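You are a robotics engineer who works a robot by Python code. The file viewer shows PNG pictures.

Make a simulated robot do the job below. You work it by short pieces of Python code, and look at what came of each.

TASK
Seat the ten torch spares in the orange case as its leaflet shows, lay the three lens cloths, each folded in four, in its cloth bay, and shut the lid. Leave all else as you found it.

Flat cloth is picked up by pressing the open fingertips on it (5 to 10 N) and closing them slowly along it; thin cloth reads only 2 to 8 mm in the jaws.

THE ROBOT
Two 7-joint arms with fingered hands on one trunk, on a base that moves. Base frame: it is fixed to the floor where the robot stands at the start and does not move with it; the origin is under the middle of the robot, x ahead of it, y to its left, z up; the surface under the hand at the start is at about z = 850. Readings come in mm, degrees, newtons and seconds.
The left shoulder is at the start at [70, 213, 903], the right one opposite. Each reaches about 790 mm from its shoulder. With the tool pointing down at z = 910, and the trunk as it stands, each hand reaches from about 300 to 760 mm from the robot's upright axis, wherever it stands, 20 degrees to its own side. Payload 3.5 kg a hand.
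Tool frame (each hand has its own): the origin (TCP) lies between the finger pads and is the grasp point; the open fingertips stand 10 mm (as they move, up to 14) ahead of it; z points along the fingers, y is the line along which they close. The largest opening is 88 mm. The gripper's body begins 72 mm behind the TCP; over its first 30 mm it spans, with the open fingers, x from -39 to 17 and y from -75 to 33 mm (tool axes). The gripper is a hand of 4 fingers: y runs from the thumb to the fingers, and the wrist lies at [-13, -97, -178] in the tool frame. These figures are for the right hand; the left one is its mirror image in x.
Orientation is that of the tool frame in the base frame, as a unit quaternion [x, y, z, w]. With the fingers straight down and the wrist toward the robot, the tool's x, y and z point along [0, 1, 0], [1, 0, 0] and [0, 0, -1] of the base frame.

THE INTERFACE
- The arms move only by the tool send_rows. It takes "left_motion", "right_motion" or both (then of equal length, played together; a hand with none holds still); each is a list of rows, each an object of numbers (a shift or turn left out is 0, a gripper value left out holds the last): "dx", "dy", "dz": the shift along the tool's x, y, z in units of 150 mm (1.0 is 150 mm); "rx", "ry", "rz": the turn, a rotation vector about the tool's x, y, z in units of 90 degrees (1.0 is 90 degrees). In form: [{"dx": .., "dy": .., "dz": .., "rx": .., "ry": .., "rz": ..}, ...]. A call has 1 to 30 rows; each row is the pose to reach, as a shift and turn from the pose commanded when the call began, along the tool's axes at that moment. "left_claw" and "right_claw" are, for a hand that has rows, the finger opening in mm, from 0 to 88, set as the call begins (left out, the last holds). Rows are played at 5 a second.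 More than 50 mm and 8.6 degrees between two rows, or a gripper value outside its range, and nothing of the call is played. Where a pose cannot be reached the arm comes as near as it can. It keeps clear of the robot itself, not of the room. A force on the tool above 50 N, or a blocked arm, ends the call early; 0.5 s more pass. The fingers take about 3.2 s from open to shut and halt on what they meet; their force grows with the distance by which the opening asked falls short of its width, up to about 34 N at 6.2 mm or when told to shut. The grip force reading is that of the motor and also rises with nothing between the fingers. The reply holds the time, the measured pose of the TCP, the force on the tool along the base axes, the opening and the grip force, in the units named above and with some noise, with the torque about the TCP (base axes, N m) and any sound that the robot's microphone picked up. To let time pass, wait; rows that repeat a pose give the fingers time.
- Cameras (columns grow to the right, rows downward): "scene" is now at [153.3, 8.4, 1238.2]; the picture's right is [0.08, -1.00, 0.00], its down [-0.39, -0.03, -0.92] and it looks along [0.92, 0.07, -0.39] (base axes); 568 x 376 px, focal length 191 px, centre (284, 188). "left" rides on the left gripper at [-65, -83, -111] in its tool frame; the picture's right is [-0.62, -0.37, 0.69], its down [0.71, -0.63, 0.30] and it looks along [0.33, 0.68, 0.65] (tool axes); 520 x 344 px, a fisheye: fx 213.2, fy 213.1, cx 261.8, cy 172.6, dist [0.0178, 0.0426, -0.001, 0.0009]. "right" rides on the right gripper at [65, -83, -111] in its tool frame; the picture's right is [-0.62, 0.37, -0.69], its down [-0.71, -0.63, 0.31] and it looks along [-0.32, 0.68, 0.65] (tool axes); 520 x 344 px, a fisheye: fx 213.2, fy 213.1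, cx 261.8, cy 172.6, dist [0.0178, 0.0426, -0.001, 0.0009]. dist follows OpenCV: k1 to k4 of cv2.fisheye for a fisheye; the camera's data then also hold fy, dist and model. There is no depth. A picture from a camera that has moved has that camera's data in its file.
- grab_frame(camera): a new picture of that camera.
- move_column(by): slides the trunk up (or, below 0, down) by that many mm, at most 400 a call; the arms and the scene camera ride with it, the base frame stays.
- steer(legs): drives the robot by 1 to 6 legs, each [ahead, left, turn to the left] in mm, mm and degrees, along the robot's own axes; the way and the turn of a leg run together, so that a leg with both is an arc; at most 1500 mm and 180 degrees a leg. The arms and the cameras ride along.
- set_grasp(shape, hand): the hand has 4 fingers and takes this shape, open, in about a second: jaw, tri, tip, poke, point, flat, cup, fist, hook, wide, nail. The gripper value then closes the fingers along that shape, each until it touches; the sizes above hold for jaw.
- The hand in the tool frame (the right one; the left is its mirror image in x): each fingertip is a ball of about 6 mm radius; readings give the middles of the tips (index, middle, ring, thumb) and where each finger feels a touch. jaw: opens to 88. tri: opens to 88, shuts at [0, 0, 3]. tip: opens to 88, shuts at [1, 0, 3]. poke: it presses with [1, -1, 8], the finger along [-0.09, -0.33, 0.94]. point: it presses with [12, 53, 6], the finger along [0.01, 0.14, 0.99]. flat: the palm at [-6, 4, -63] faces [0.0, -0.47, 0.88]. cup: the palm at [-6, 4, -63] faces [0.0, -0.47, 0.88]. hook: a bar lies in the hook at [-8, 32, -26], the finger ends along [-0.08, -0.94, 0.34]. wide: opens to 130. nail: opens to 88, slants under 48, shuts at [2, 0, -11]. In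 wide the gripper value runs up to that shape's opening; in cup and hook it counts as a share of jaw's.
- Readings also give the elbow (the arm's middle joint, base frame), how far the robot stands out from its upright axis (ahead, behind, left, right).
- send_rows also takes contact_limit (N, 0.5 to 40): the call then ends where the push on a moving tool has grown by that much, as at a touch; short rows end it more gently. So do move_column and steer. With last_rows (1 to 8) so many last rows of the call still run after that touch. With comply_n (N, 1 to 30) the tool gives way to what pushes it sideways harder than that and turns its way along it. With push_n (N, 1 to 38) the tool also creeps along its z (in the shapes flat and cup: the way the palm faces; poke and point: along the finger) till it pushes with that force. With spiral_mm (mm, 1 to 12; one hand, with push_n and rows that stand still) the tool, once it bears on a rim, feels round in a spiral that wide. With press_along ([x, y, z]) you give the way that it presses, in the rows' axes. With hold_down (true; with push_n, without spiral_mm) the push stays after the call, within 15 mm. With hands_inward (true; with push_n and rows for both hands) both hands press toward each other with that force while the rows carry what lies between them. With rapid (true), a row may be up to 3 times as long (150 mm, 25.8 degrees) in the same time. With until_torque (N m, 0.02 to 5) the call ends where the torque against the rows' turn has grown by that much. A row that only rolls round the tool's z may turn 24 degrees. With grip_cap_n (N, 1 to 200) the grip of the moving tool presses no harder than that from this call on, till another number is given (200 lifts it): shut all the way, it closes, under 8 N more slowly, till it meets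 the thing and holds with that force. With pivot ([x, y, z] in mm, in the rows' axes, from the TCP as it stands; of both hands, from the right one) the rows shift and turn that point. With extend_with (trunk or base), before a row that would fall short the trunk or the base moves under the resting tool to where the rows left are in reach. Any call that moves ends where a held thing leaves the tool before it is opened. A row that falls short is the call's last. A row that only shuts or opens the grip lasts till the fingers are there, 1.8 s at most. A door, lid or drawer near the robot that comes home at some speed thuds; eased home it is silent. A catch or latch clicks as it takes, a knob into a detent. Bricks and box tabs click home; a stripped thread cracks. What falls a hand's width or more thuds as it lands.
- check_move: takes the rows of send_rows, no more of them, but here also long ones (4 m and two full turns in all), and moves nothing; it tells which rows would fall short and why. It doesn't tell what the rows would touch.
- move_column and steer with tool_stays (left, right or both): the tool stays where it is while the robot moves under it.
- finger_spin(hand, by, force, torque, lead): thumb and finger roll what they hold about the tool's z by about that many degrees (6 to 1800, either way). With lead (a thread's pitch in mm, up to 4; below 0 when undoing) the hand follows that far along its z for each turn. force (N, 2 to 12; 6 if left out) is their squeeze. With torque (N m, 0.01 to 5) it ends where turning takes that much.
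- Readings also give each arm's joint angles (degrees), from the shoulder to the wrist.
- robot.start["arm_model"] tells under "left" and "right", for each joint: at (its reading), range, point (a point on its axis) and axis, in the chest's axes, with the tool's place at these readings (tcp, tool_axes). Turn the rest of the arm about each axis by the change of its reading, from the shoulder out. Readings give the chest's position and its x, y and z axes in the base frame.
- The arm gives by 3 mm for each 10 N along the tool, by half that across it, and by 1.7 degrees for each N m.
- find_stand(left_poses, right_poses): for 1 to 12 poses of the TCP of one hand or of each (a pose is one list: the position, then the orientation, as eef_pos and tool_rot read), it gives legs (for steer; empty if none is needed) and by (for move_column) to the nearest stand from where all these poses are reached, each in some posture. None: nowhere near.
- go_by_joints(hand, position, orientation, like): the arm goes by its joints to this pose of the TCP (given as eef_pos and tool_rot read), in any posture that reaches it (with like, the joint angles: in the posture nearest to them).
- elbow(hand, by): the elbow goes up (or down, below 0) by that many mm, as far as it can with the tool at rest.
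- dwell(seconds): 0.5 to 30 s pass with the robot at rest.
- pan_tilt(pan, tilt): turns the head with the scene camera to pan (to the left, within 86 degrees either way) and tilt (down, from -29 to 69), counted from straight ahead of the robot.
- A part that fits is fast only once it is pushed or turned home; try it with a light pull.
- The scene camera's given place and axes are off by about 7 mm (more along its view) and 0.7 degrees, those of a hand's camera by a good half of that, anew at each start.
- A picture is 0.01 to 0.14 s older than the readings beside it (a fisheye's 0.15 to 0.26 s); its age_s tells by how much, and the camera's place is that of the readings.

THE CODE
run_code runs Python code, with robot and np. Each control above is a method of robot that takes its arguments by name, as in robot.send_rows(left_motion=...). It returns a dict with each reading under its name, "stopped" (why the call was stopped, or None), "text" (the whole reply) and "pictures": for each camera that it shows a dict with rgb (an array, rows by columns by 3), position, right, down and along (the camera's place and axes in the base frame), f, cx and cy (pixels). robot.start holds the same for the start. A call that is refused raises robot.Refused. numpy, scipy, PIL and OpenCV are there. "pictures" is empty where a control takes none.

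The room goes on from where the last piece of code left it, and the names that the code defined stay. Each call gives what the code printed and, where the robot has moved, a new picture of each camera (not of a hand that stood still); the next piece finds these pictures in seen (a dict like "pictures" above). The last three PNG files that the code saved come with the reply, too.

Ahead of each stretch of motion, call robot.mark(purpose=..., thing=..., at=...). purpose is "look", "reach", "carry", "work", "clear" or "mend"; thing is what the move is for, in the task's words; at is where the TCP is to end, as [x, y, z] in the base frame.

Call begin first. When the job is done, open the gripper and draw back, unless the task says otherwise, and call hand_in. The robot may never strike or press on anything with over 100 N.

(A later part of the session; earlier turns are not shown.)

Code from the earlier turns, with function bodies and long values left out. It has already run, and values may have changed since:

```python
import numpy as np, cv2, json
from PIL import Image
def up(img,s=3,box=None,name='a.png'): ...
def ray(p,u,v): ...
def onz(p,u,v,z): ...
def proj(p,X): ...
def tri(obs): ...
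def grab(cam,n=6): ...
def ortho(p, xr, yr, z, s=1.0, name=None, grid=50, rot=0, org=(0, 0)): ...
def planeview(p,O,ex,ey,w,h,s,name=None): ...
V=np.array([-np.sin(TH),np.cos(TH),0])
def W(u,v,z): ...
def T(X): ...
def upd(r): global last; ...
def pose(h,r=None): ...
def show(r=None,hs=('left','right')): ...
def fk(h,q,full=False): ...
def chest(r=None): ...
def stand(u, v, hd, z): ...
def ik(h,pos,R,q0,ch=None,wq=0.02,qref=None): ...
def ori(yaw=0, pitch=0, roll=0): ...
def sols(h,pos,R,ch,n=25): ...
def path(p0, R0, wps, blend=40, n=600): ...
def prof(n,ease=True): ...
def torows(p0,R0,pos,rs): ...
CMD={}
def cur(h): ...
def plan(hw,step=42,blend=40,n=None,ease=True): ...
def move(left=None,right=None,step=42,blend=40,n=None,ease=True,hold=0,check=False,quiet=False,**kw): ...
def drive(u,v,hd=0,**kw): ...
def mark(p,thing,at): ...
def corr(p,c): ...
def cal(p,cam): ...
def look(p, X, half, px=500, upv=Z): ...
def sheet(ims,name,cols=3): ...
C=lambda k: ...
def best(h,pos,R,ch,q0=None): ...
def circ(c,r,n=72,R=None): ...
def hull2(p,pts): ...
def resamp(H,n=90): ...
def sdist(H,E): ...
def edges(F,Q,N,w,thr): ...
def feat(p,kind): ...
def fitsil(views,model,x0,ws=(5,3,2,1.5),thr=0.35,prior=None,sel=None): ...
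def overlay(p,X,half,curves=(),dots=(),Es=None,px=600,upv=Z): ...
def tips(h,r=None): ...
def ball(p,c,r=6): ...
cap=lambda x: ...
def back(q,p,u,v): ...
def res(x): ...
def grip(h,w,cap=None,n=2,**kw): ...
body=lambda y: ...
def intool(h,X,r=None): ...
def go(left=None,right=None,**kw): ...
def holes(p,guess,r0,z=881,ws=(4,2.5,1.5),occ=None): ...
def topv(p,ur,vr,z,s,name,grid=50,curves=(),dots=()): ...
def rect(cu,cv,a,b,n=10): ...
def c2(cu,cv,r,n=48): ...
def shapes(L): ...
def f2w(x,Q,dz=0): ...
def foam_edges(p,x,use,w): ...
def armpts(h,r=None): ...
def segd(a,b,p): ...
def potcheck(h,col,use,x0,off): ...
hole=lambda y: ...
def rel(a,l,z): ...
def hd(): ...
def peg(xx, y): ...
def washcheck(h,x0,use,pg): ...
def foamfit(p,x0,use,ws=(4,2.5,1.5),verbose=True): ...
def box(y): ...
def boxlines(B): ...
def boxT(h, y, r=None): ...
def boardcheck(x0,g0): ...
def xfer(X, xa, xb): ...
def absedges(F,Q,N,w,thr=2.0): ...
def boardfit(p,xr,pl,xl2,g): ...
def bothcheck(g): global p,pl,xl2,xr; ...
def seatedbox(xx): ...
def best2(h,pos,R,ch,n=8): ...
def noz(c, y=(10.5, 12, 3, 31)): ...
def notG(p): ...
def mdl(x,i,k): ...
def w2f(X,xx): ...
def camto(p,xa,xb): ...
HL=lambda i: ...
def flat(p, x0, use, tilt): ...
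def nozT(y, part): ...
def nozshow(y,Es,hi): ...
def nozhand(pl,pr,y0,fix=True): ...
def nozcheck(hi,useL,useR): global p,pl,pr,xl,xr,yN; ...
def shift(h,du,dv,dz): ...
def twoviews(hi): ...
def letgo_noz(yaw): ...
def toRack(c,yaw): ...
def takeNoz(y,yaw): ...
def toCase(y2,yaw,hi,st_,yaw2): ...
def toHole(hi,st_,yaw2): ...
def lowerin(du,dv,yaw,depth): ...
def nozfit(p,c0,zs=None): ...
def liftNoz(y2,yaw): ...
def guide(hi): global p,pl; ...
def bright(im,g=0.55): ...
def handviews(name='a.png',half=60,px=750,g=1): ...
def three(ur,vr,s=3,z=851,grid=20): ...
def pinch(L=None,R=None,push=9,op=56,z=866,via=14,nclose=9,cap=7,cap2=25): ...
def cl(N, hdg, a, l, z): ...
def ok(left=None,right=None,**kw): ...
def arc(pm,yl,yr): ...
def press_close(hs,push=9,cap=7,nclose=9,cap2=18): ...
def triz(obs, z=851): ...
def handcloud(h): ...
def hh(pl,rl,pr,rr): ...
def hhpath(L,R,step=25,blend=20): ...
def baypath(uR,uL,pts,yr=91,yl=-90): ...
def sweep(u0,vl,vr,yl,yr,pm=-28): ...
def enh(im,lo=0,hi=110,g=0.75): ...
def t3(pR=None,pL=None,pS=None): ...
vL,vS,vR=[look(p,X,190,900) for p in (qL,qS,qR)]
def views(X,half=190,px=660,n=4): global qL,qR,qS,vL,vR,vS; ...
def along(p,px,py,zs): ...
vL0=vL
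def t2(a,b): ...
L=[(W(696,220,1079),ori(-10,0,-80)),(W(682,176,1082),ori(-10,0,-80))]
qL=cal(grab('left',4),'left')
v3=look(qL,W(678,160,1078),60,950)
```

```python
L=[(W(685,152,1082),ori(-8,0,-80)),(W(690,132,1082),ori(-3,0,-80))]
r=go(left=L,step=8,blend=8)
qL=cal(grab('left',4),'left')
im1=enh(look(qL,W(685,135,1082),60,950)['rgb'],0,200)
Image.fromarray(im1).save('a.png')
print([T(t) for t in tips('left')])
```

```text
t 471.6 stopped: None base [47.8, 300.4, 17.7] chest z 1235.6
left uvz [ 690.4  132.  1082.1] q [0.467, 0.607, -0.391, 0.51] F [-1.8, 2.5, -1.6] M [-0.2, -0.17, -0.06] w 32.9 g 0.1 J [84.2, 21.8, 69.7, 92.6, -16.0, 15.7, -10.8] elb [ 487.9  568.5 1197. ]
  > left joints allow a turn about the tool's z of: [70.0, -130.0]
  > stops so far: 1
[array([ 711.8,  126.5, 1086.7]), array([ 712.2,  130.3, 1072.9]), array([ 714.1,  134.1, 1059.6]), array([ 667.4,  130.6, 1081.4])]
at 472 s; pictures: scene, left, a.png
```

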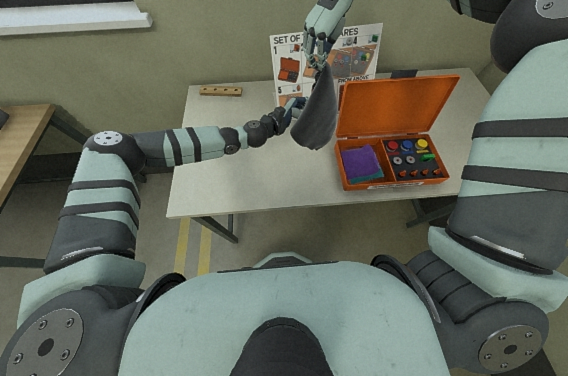

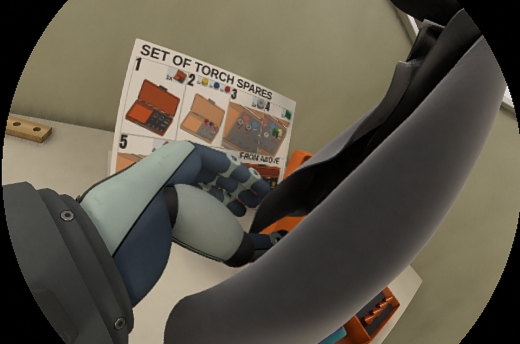

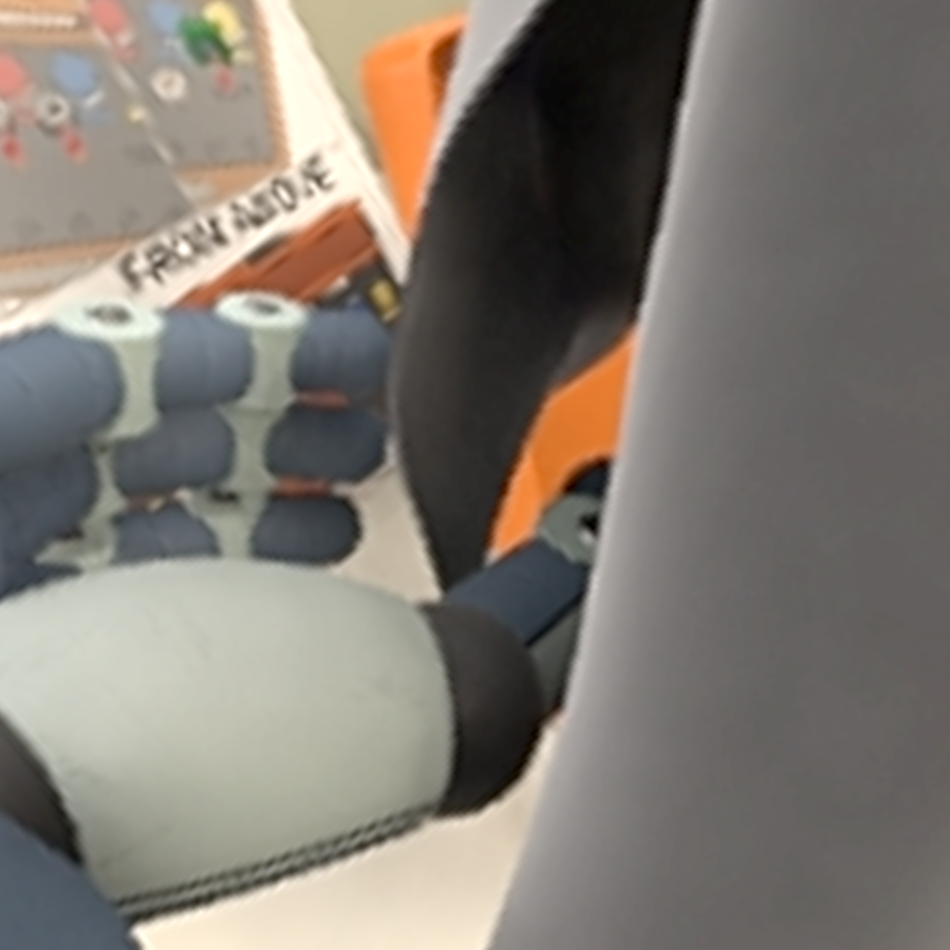

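```python
mark('work','lens cloth (grey): take the second corner',W(690,131,1086))
r=go(left=[(W(690,131,1086),ori(-3,0,-80))],n=2,ease=False,hold=5,left_claw=0,grip_cap_n=18)
print(r['left_fingertips'])
r=go(left=[(W(712,160,1098),ori(-3,0,-75)),(W(715,225,1120),ori(-3,0,-62))],step=14,blend=20)
views(W(680,190,1120),170,950,n=2)
Image.fromarray(enh(vL['rgb'],0,200)).save('a.png')
```

```text
t 473.5 stopped: None base [47.8, 300.4, 17.7] chest z 1235.6
left uvz [ 689.8  130.3 1085.8] q [0.47, 0.605, -0.394, 0.508] F [-1.6, 2.5, -1.7] M [-0.21, -0.18, -0.08] w 0.0 g 6.9 J [84.7, 21.6, 69.8, 92.6, -15.4, 15.3, -10.2] elb [ 487.9  568.6 1200.1]
  > left joints allow a turn about the tool's z of: [70.0, -130.0]
  > stops so far: 1
[[-5.1, 1.5, 2.9], [10.0, 0.6, 4.4], [23.2, -1.5, 0.0], [-0.4, -8.6, 4.2]]
t 476.5 stopped: None base [47.8, 300.4, 17.7] chest z 1236.6
left uvz [ 714.5  226.3 1120.1] q [0.523, 0.678, -0.315, 0.41] F [-1.1, 1.7, -1.5] M [-0.24, -0.19, -0.06] w 0.0 g 18.0 J [102.5, 33.8, 67.4, 98.9, 6.3, 8.0, -6.1] elb [ 462.3  626.2 1282.1]
  > left joints allow a turn about the tool's z of: [110.0, -120.0]
  > stops so far: 1
at 479 s; pictures: scene, left, b.png, a.png
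```

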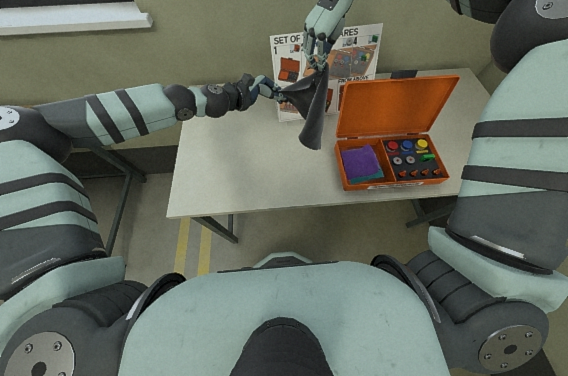

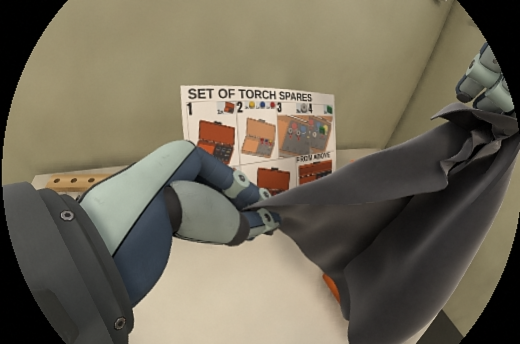

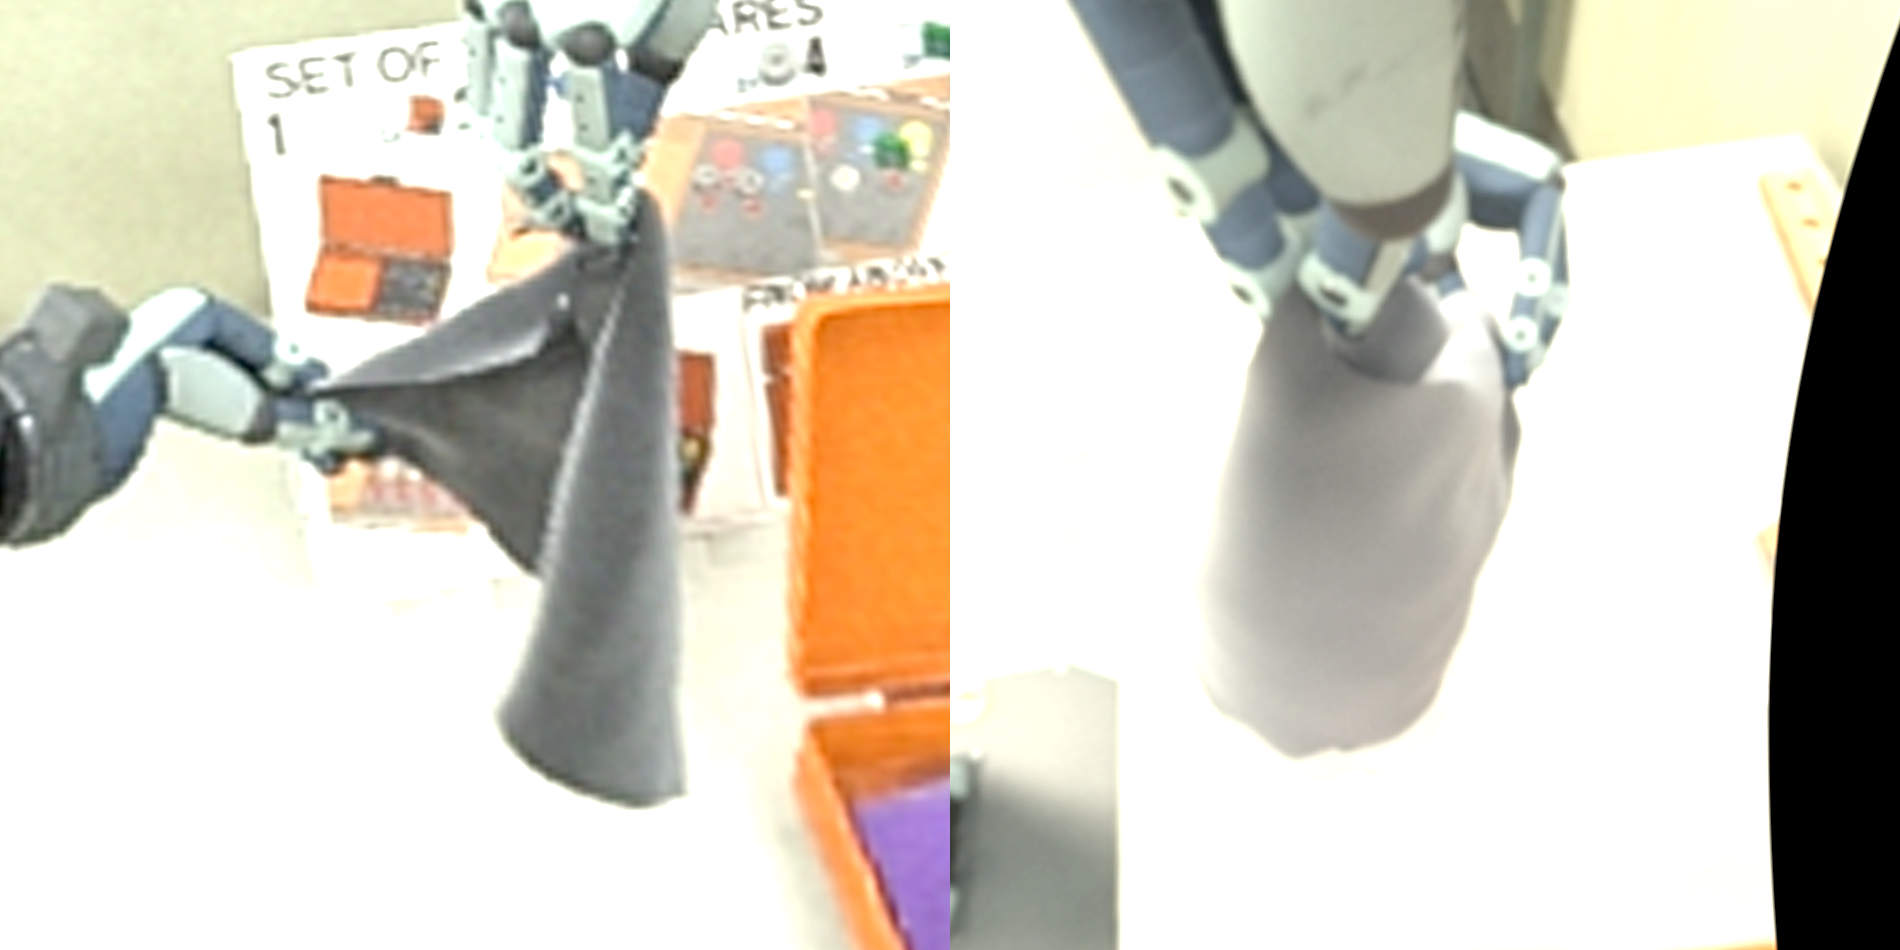

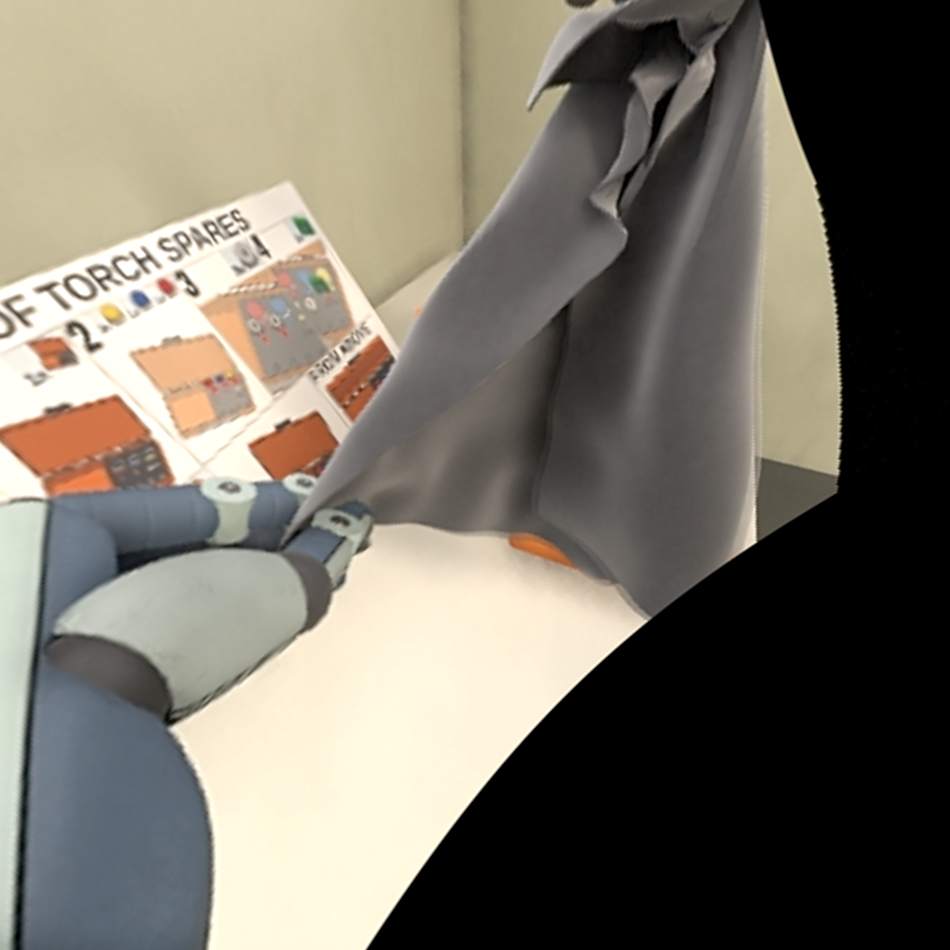

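```python
L=[(W(735,215,1135),ori(-45,0,-35)),(W(755,175,1150),ori(-88,0,-10))]
R=[(W(620,162,1195),ori(133,0)),(W(588,168,1150),ori(135,0))]
pl,N=plan({'left':L,'right':R},24,30,None,True)
print([round(float(np.linalg.norm(a-b))) for a,b in zip(pl['left'][0],pl['right'][0])]); print(hhpath(L,R,24,30)); print(ok(L,R,step=24,blend=30))
mark('work','lens cloth (grey): spread',L[-1][0])
r=go(left=L,right=R,step=24,blend=30)
views(W(670,170,1050),190,950,n=2)
Image.fromarray(enh(vL['rgb'],0,200)).save('a.png')
```

```text
[155, 152, 149, 147, 145, 143, 142, 141, 140, 140, 140, 140, 140, 140, 141, 142, 143, 145, 147, 149, 152, 156, 159, 163, 166, 167]
[60.7, 57.3, 54.6, 52.8, 51.7, 51.5, 52.2, 53.7, 56.2, 58.6, 60.9, 63.3, 65.0, 66.8, 68.1, 68.5, 69.5, 70.8, 72.7, 74.2, 76.0, 77.7, 79.5, 80.4, 79.7, 79.4]
['left hand would fall short: row 20, 21, 22, 23, 24, 25, 26 (row 20: the arm is stretched; short by 6.0 mm and 6.0 degrees; no clear posture reaches the last pose from here; it does with the base 100.0 mm ahead and 0.0 to the left; it does with the tool turned by [10.0, -28.0, 0.0] degrees about the base axes; with extend_with the robot looks for a place from which the rows are in reach)']
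Traceback (most recent call last):
  File "code153", line 6, in <module>
    r=go(left=L,right=R,step=24,blend=30)
  File "code21", line 6, in go
    if 'every row is in reach' not in t: raise RuntimeError(t)
                                         ^^^^^^^^^^^^^^^^^^^^^
RuntimeError: left hand would fall short: row 20, 21, 22, 23, 24, 25, 26 (row 20: the arm is stretched; short by 6.0 mm and 6.0 degrees; no clear posture reaches the last pose from here; it does with the base 100.0 mm ahead and 0.0 to the left; it does with the tool turned by [10.0, -28.0, 0.0] degrees about the base axes; with extend_with the robot looks for a place from which the rows are in reach)
left fingertips at the last pose, as now bent (base frame): [[660.0, 393.0, 1148.0], [673.0, 400.0, 1144.0], [687.0, 404.0, 1146.0], [665.0, 401.0, 1147.0]]
right fingertips at the last pose, as now bent (base frame): [[504.0, 336.0, 1146.0], [513.0, 350.0, 1147.0], [521.0, 359.0, 1149.0], [513.0, 342.0, 1149.0]]
at 483 s; pictures: scene
```

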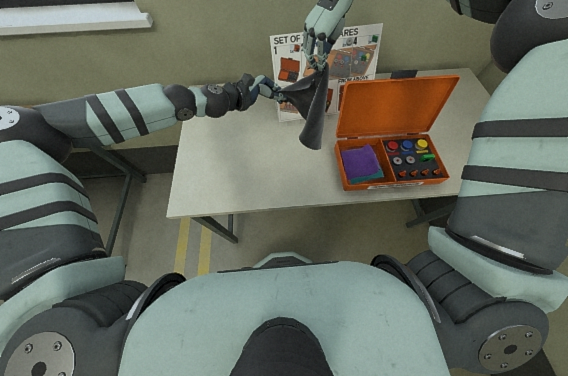

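```python
r=upd(robot.move_column(by=-55)); CMD.clear()
r=drive(198,268,0); show(r,('left','right'))
L=[(W(765,200,1095),ori(-45,0,-32)),(W(748,150,1135),ori(-88,0,0))]
R=[(W(645,150,1165),ori(132,0)),(W(580,148,1135),ori(135,0))]
pl,N=plan({'left':L,'right':R},24,30,None,True)
print([round(float(np.linalg.norm(a-b))) for a,b in zip(pl['left'][0],pl['right'][0])]); print(hhpath(L,R,24,30)); print(ok(L,R,step=24,blend=30))
r=go(left=L,right=R,step=26,blend=30)
views(W(670,150,1030),190,950,n=2)
Image.fromarray(enh(vL['rgb'],0,200)).save('a.png')
```

```text
stand [198.2 266.1] 0.1 stopped None
t 489.8 stopped: None base [107.9, 313.8, 17.8] chest z 1180.8
left uvz [ 774.5  222.6 1065.8] q [0.523, 0.678, -0.314, 0.41] F [-1.0, 1.9, -2.1] M [-0.3, -0.25, -0.09] w 0.0 g 17.5 J [102.7, 33.7, 67.4, 99.1, 6.4, 8.1, -6.0] elb [ 523.1  623.4 1226.9]
right uvz [ 712.7  153.7 1191. ] q [-0.482, 0.876, 0.0, -0.001] F [0.1, -0.2, 0.1] M [0.03, 0.0, -0.01] w 0.0 g 18.2 J [131.4, 15.3, 37.4, 55.9, -9.3, -99.7, -98.4] elb [ 499.8   -5.3 1354.9]
  > stops so far: 1
[154, 152, 150, 149, 147, 146, 146, 145, 145, 145, 145, 145, 146, 146, 146, 146, 147, 148, 149, 151, 153, 155, 158, 161, 164, 167, 168]
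[59.8, 56.1, 52.9, 50.5, 48.8, 47.9, 47.8, 48.5, 50.1, 52.2, 54.3, 56.3, 57.9, 58.5, 58.7, 58.9, 58.2, 58.0, 58.1, 58.7, 59.8, 60.4, 61.6, 62.7, 63.9, 65.0, 65.6]
['every row is in reach']
t 496.9 stopped: None base [107.8, 313.7, 17.8] chest z 1180.6
left uvz [ 748.5  150.  1134.5] q [0.985, 0.173, -0.001, 0.0] F [-0.3, -0.4, -0.4] M [-0.02, 0.03, 0.01] w 0.0 g 18.1 J [125.4, -7.5, 44.6, 51.8, -0.1, -59.4, -59.5] elb [ 516.   423.3 1332. ]
right uvz [ 581.2  148.2 1134.6] q [-0.521, 0.854, 0.002, -0.001] F [1.0, 0.4, -0.1] M [-0.02, 0.07, 0.03] w 0.0 g 17.9 J [153.7, 21.9, 22.3, 103.2, -16.0, -76.4, -102.8] elb [ 415.   -44.4 1418. ]
  > left joints allow a turn about the tool's z of: [10.0, -50.0]
  > right joints allow a turn about the tool's z of: [240.0, -80.0]
  > stops so far: 1
at 500 s; pictures: scene, right, left, b.png, a.png
```

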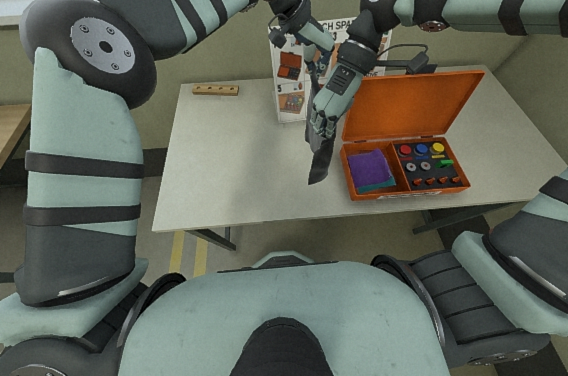

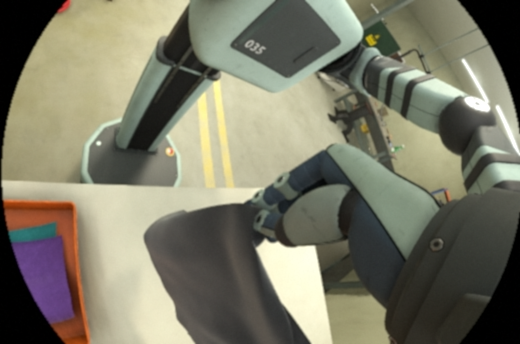

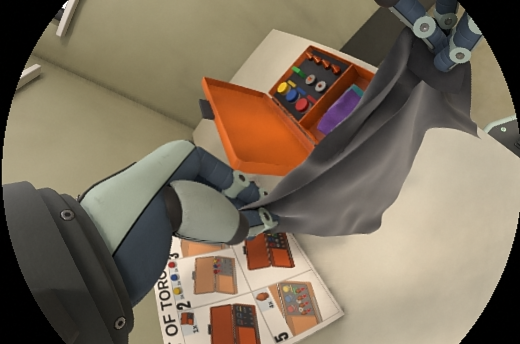

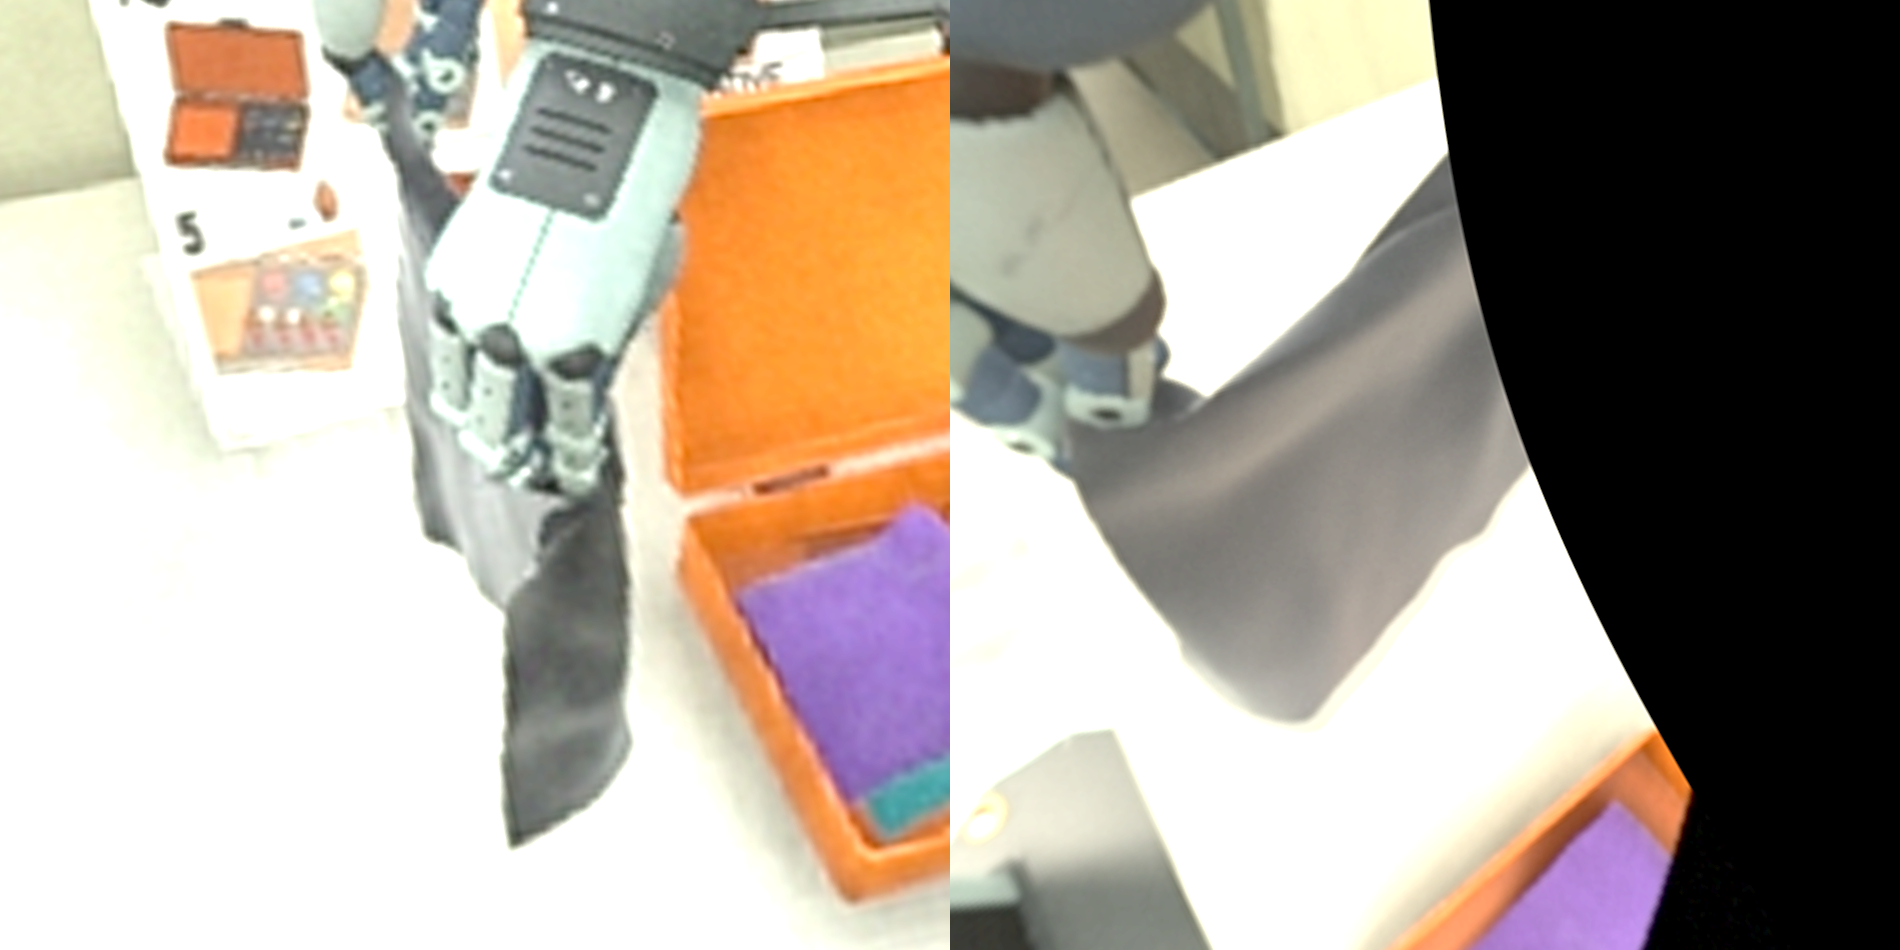

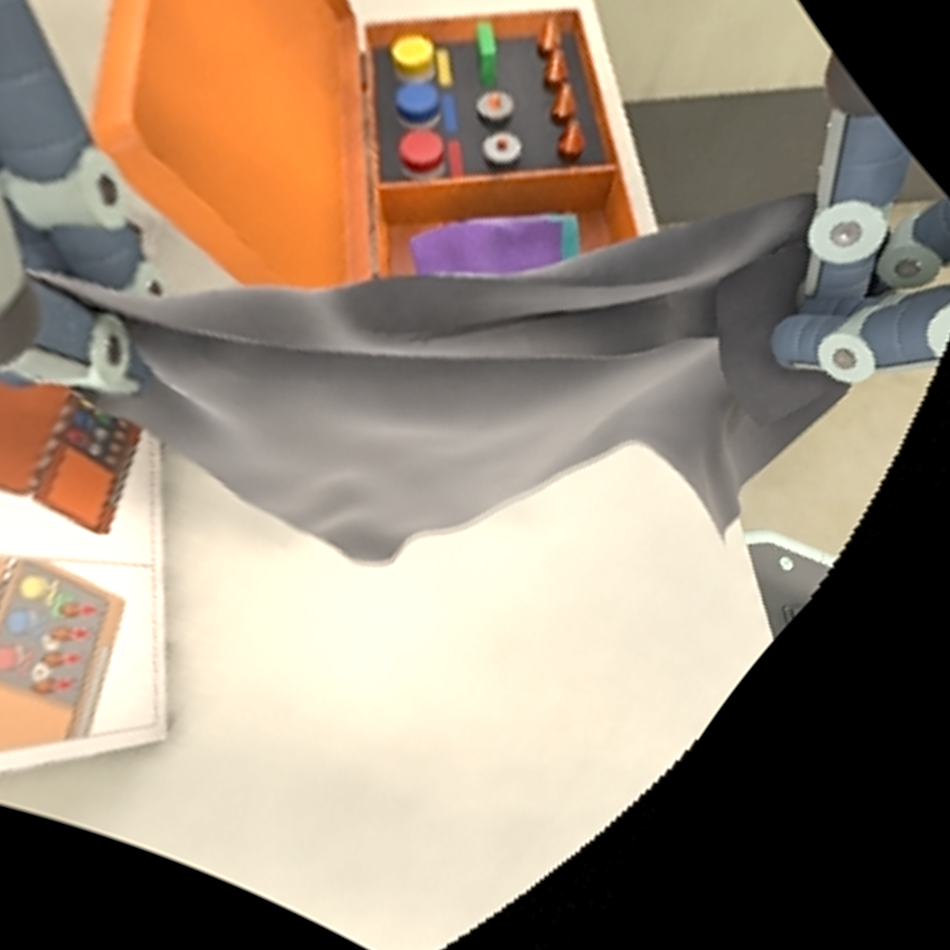

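```python
print('C',t3(None,(725,543),(512,848)),'bend',t3(None,(632,440),(632,745)),'D',t3(None,(388,563),(430,538)))
L=[(W(755,150,1135),ori(-88,0,0))]
R=[(W(573,148,1135),ori(175,0))]
print(hhpath(L,R,24,30)); print(ok(L,R,step=24,blend=30))
r=go(left=L,right=R,step=24)
views(W(660,150,1030),190,950,n=2)
Image.fromarray(enh(vL['rgb'],0,200)).save('a.png')
```

```text
C (array([545.2, 174.4, 960.2]), [0.2, 0.2]) bend (array([577.5, 111.2, 952.4]), [1.1, 1.1]) D (array([719.1, 158.3, 933.9]), [1.4, 1.4])
[64.5, 61.0, 56.9, 52.7, 48.7, 44.7, 40.8, 37.3, 33.9, 31.7, 30.7]
['every row is in reach']
t 506.4 stopped: None base [107.8, 313.7, 17.8] chest z 1180.6
left uvz [ 755.4  150.4 1134.9] q [0.986, 0.169, 0.002, 0.0] F [-0.8, -0.4, -0.2] M [-0.04, 0.05, 0.0] w 0.0 g 17.8 J [124.1, -8.4, 44.1, 48.4, -0.5, -61.2, -60.1] elb [ 518.6  418.2 1325.9]
right uvz [ 573.   149.  1134.8] q [0.779, -0.627, 0.002, 0.0] F [1.3, 0.4, -0.3] M [0.01, 0.05, -0.01] w 0.0 g 18.0 J [151.3, 7.5, 19.0, 96.3, -31.0, -93.1, -124.7] elb [ 432.6   26.7 1425.9]
  > left joints allow a turn about the tool's z of: [10.0, -20.0]
  > right joints allow a turn about the tool's z of: [280.0, -40.0]
  > stops so far: 1
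at 509 s; pictures: scene, right, left, b.png, a.png
```

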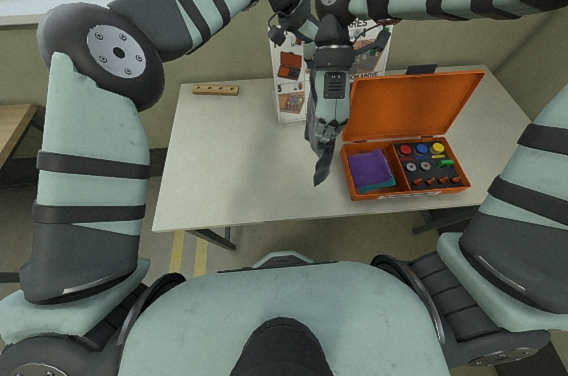

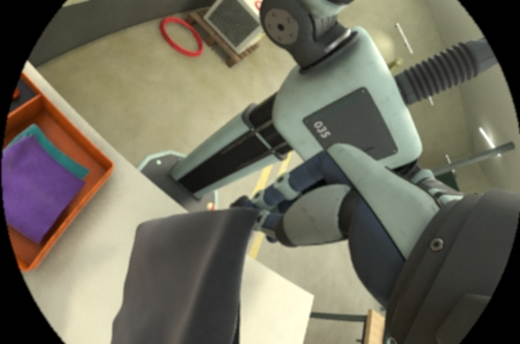

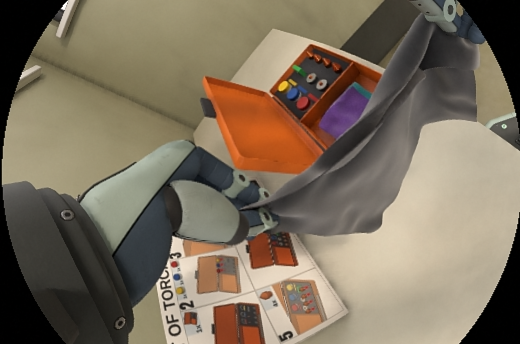

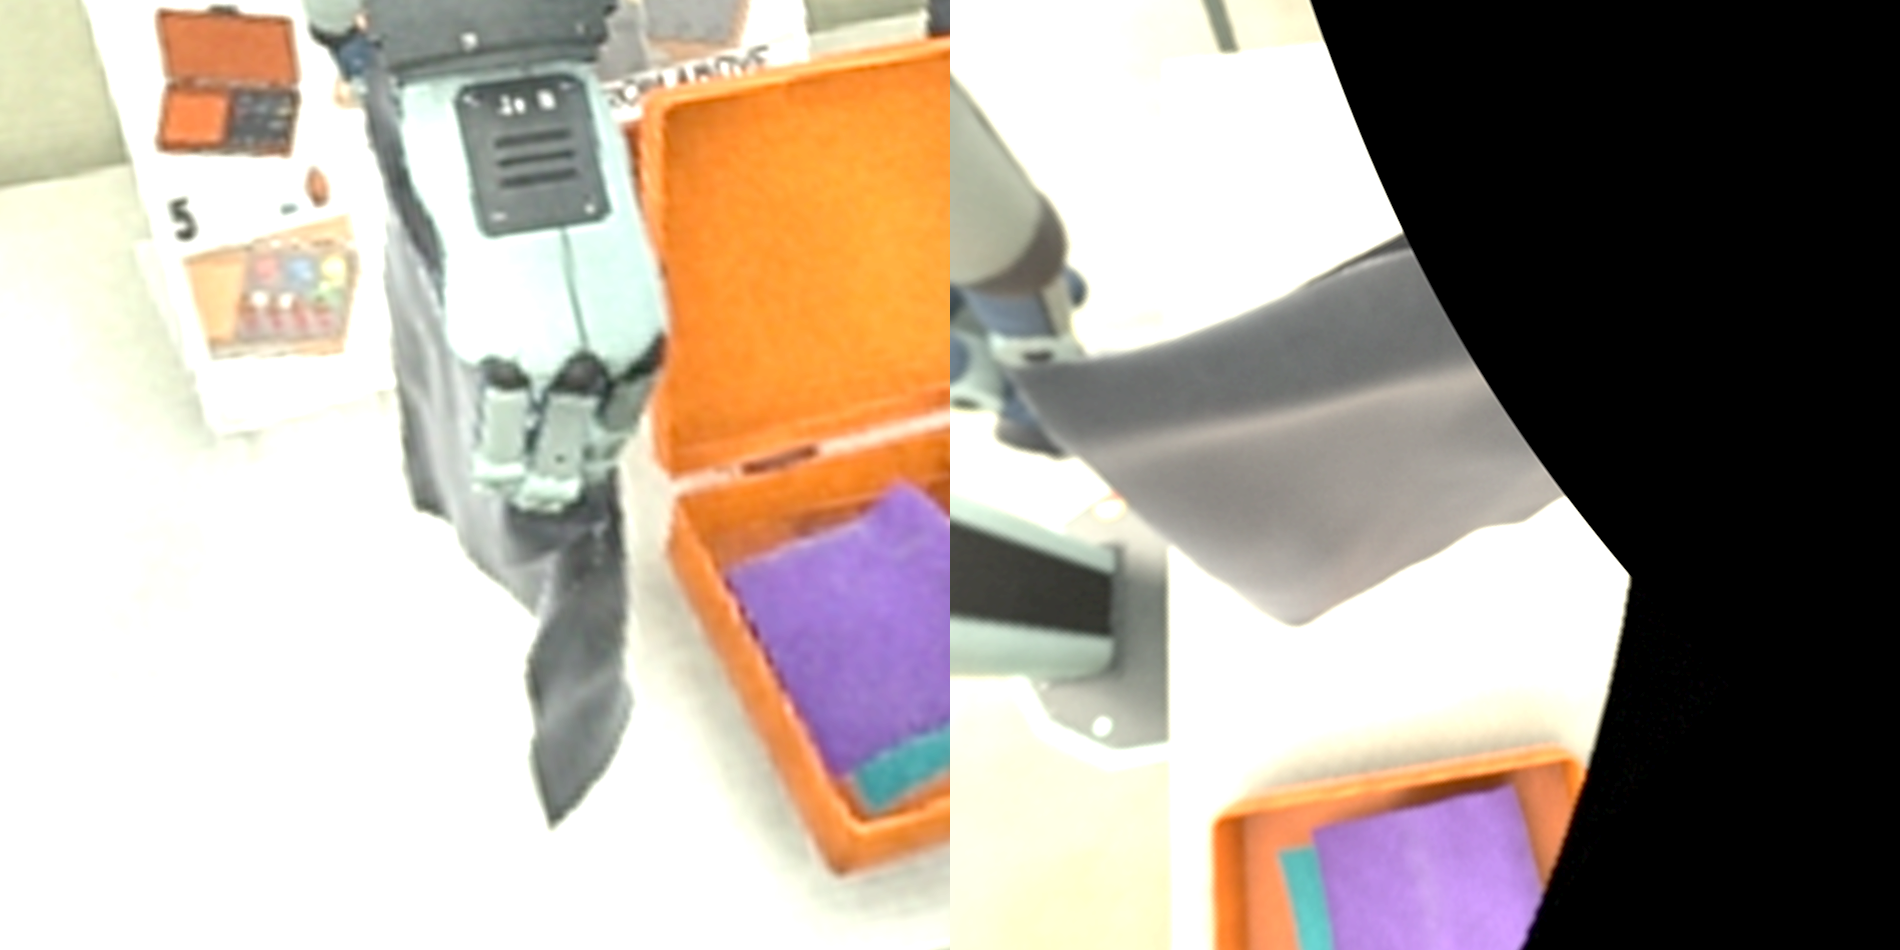

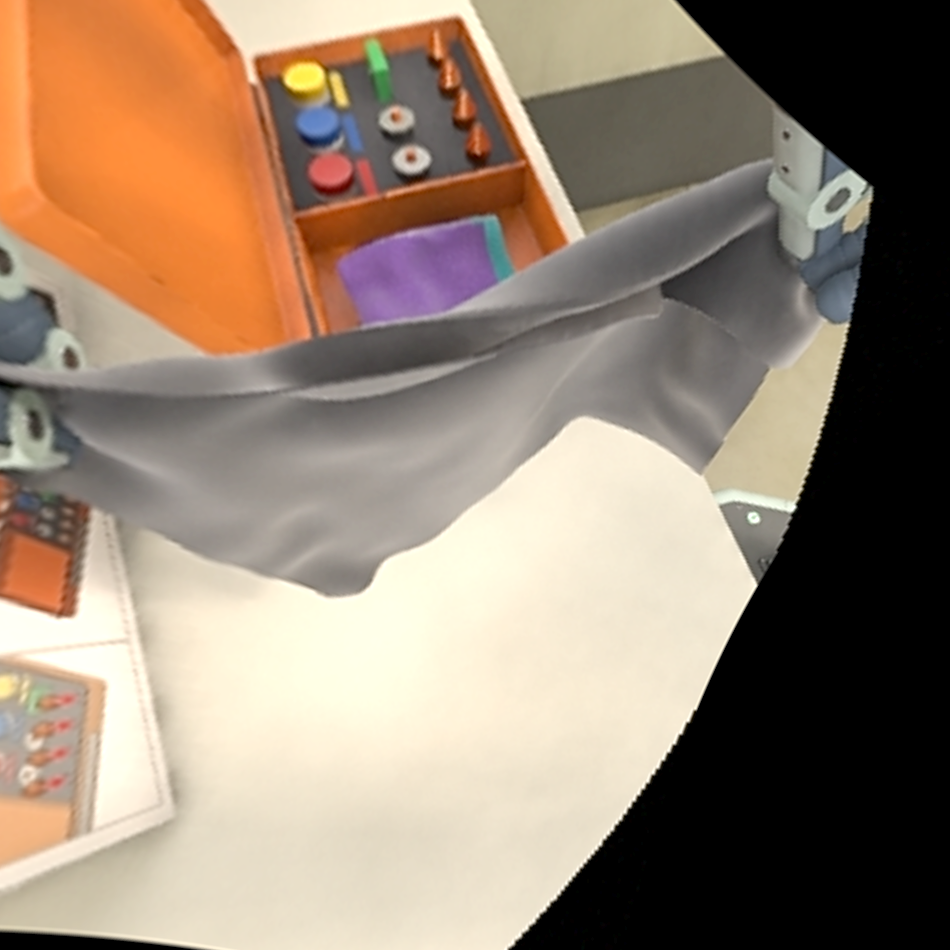

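```python
pts=[(140,1068,0),(215,1040,.3),(300,975,.7),(355,905,1),(378,876,1)]
for yr in (175,160,145):
    L=[(W(755,v,z),ori(-88,22*k)) for v,z,k in pts]
    R=[(W(573,v,z+2),ori(175+(yr-175)*k,0)) for v,z,k in pts]
    t=ok(L,R,step=22,blend=30); print(yr,t,min(hhpath(L,R,22,30)))
    if 'every row' in t[0]: break
```

```text
175 ['right hand would fall short: row 19 (row 19: joint 2 at its end (1 is at the shoulder); short by 8.0 mm and 0.0 degrees; the last pose is in reach with the trunk moved by -50.0 mm; with extend_with the robot looks for a place from which the rows are in reach)'] 29.2
160 ['every row is in reach'] 29.2
at 513 s; pictures: scene
```

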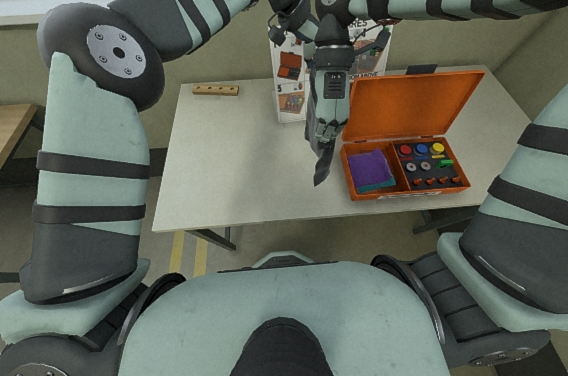

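```python
mark('work','lens cloth (grey): lay out flat',L[-1][0])
r=go(left=L,right=R,step=22,blend=30)
q=three((480,860),(100,480),s=2.3)
handviews('c.png',half=170,px=700,g=1.2)
```

```text
t 518.5 stopped: None base [107.8, 313.7, 17.8] chest z 1181.5
left uvz [753.8 379.4 875.6] q [0.966, 0.17, 0.031, 0.19] F [-1.5, -0.2, -0.4] M [-0.09, 0.01, 0.01] w 0.0 g 18.3 J [93.3, 29.3, 36.0, 64.7, -27.1, -48.1, -89.7] elb [ 532.9  610.8 1174. ]
right uvz [572.4 379.5 877.7] q [-0.694, 0.72, -0.002, -0.001] F [1.9, 0.5, 0.1] M [0.01, 0.04, 0.01] w 0.0 g 18.0 J [109.1, -21.7, 27.8, 69.9, -19.0, -61.0, -111.7] elb [ 529.9  177.1 1245.1]
  > left joints allow a turn about the tool's z of: [50.0, -60.0]
  > right joints allow a turn about the tool's z of: [130.0, 0.0]
  > stops so far: 1
at 519 s; pictures: scene, right, left, a.png, b.png, c.png
```

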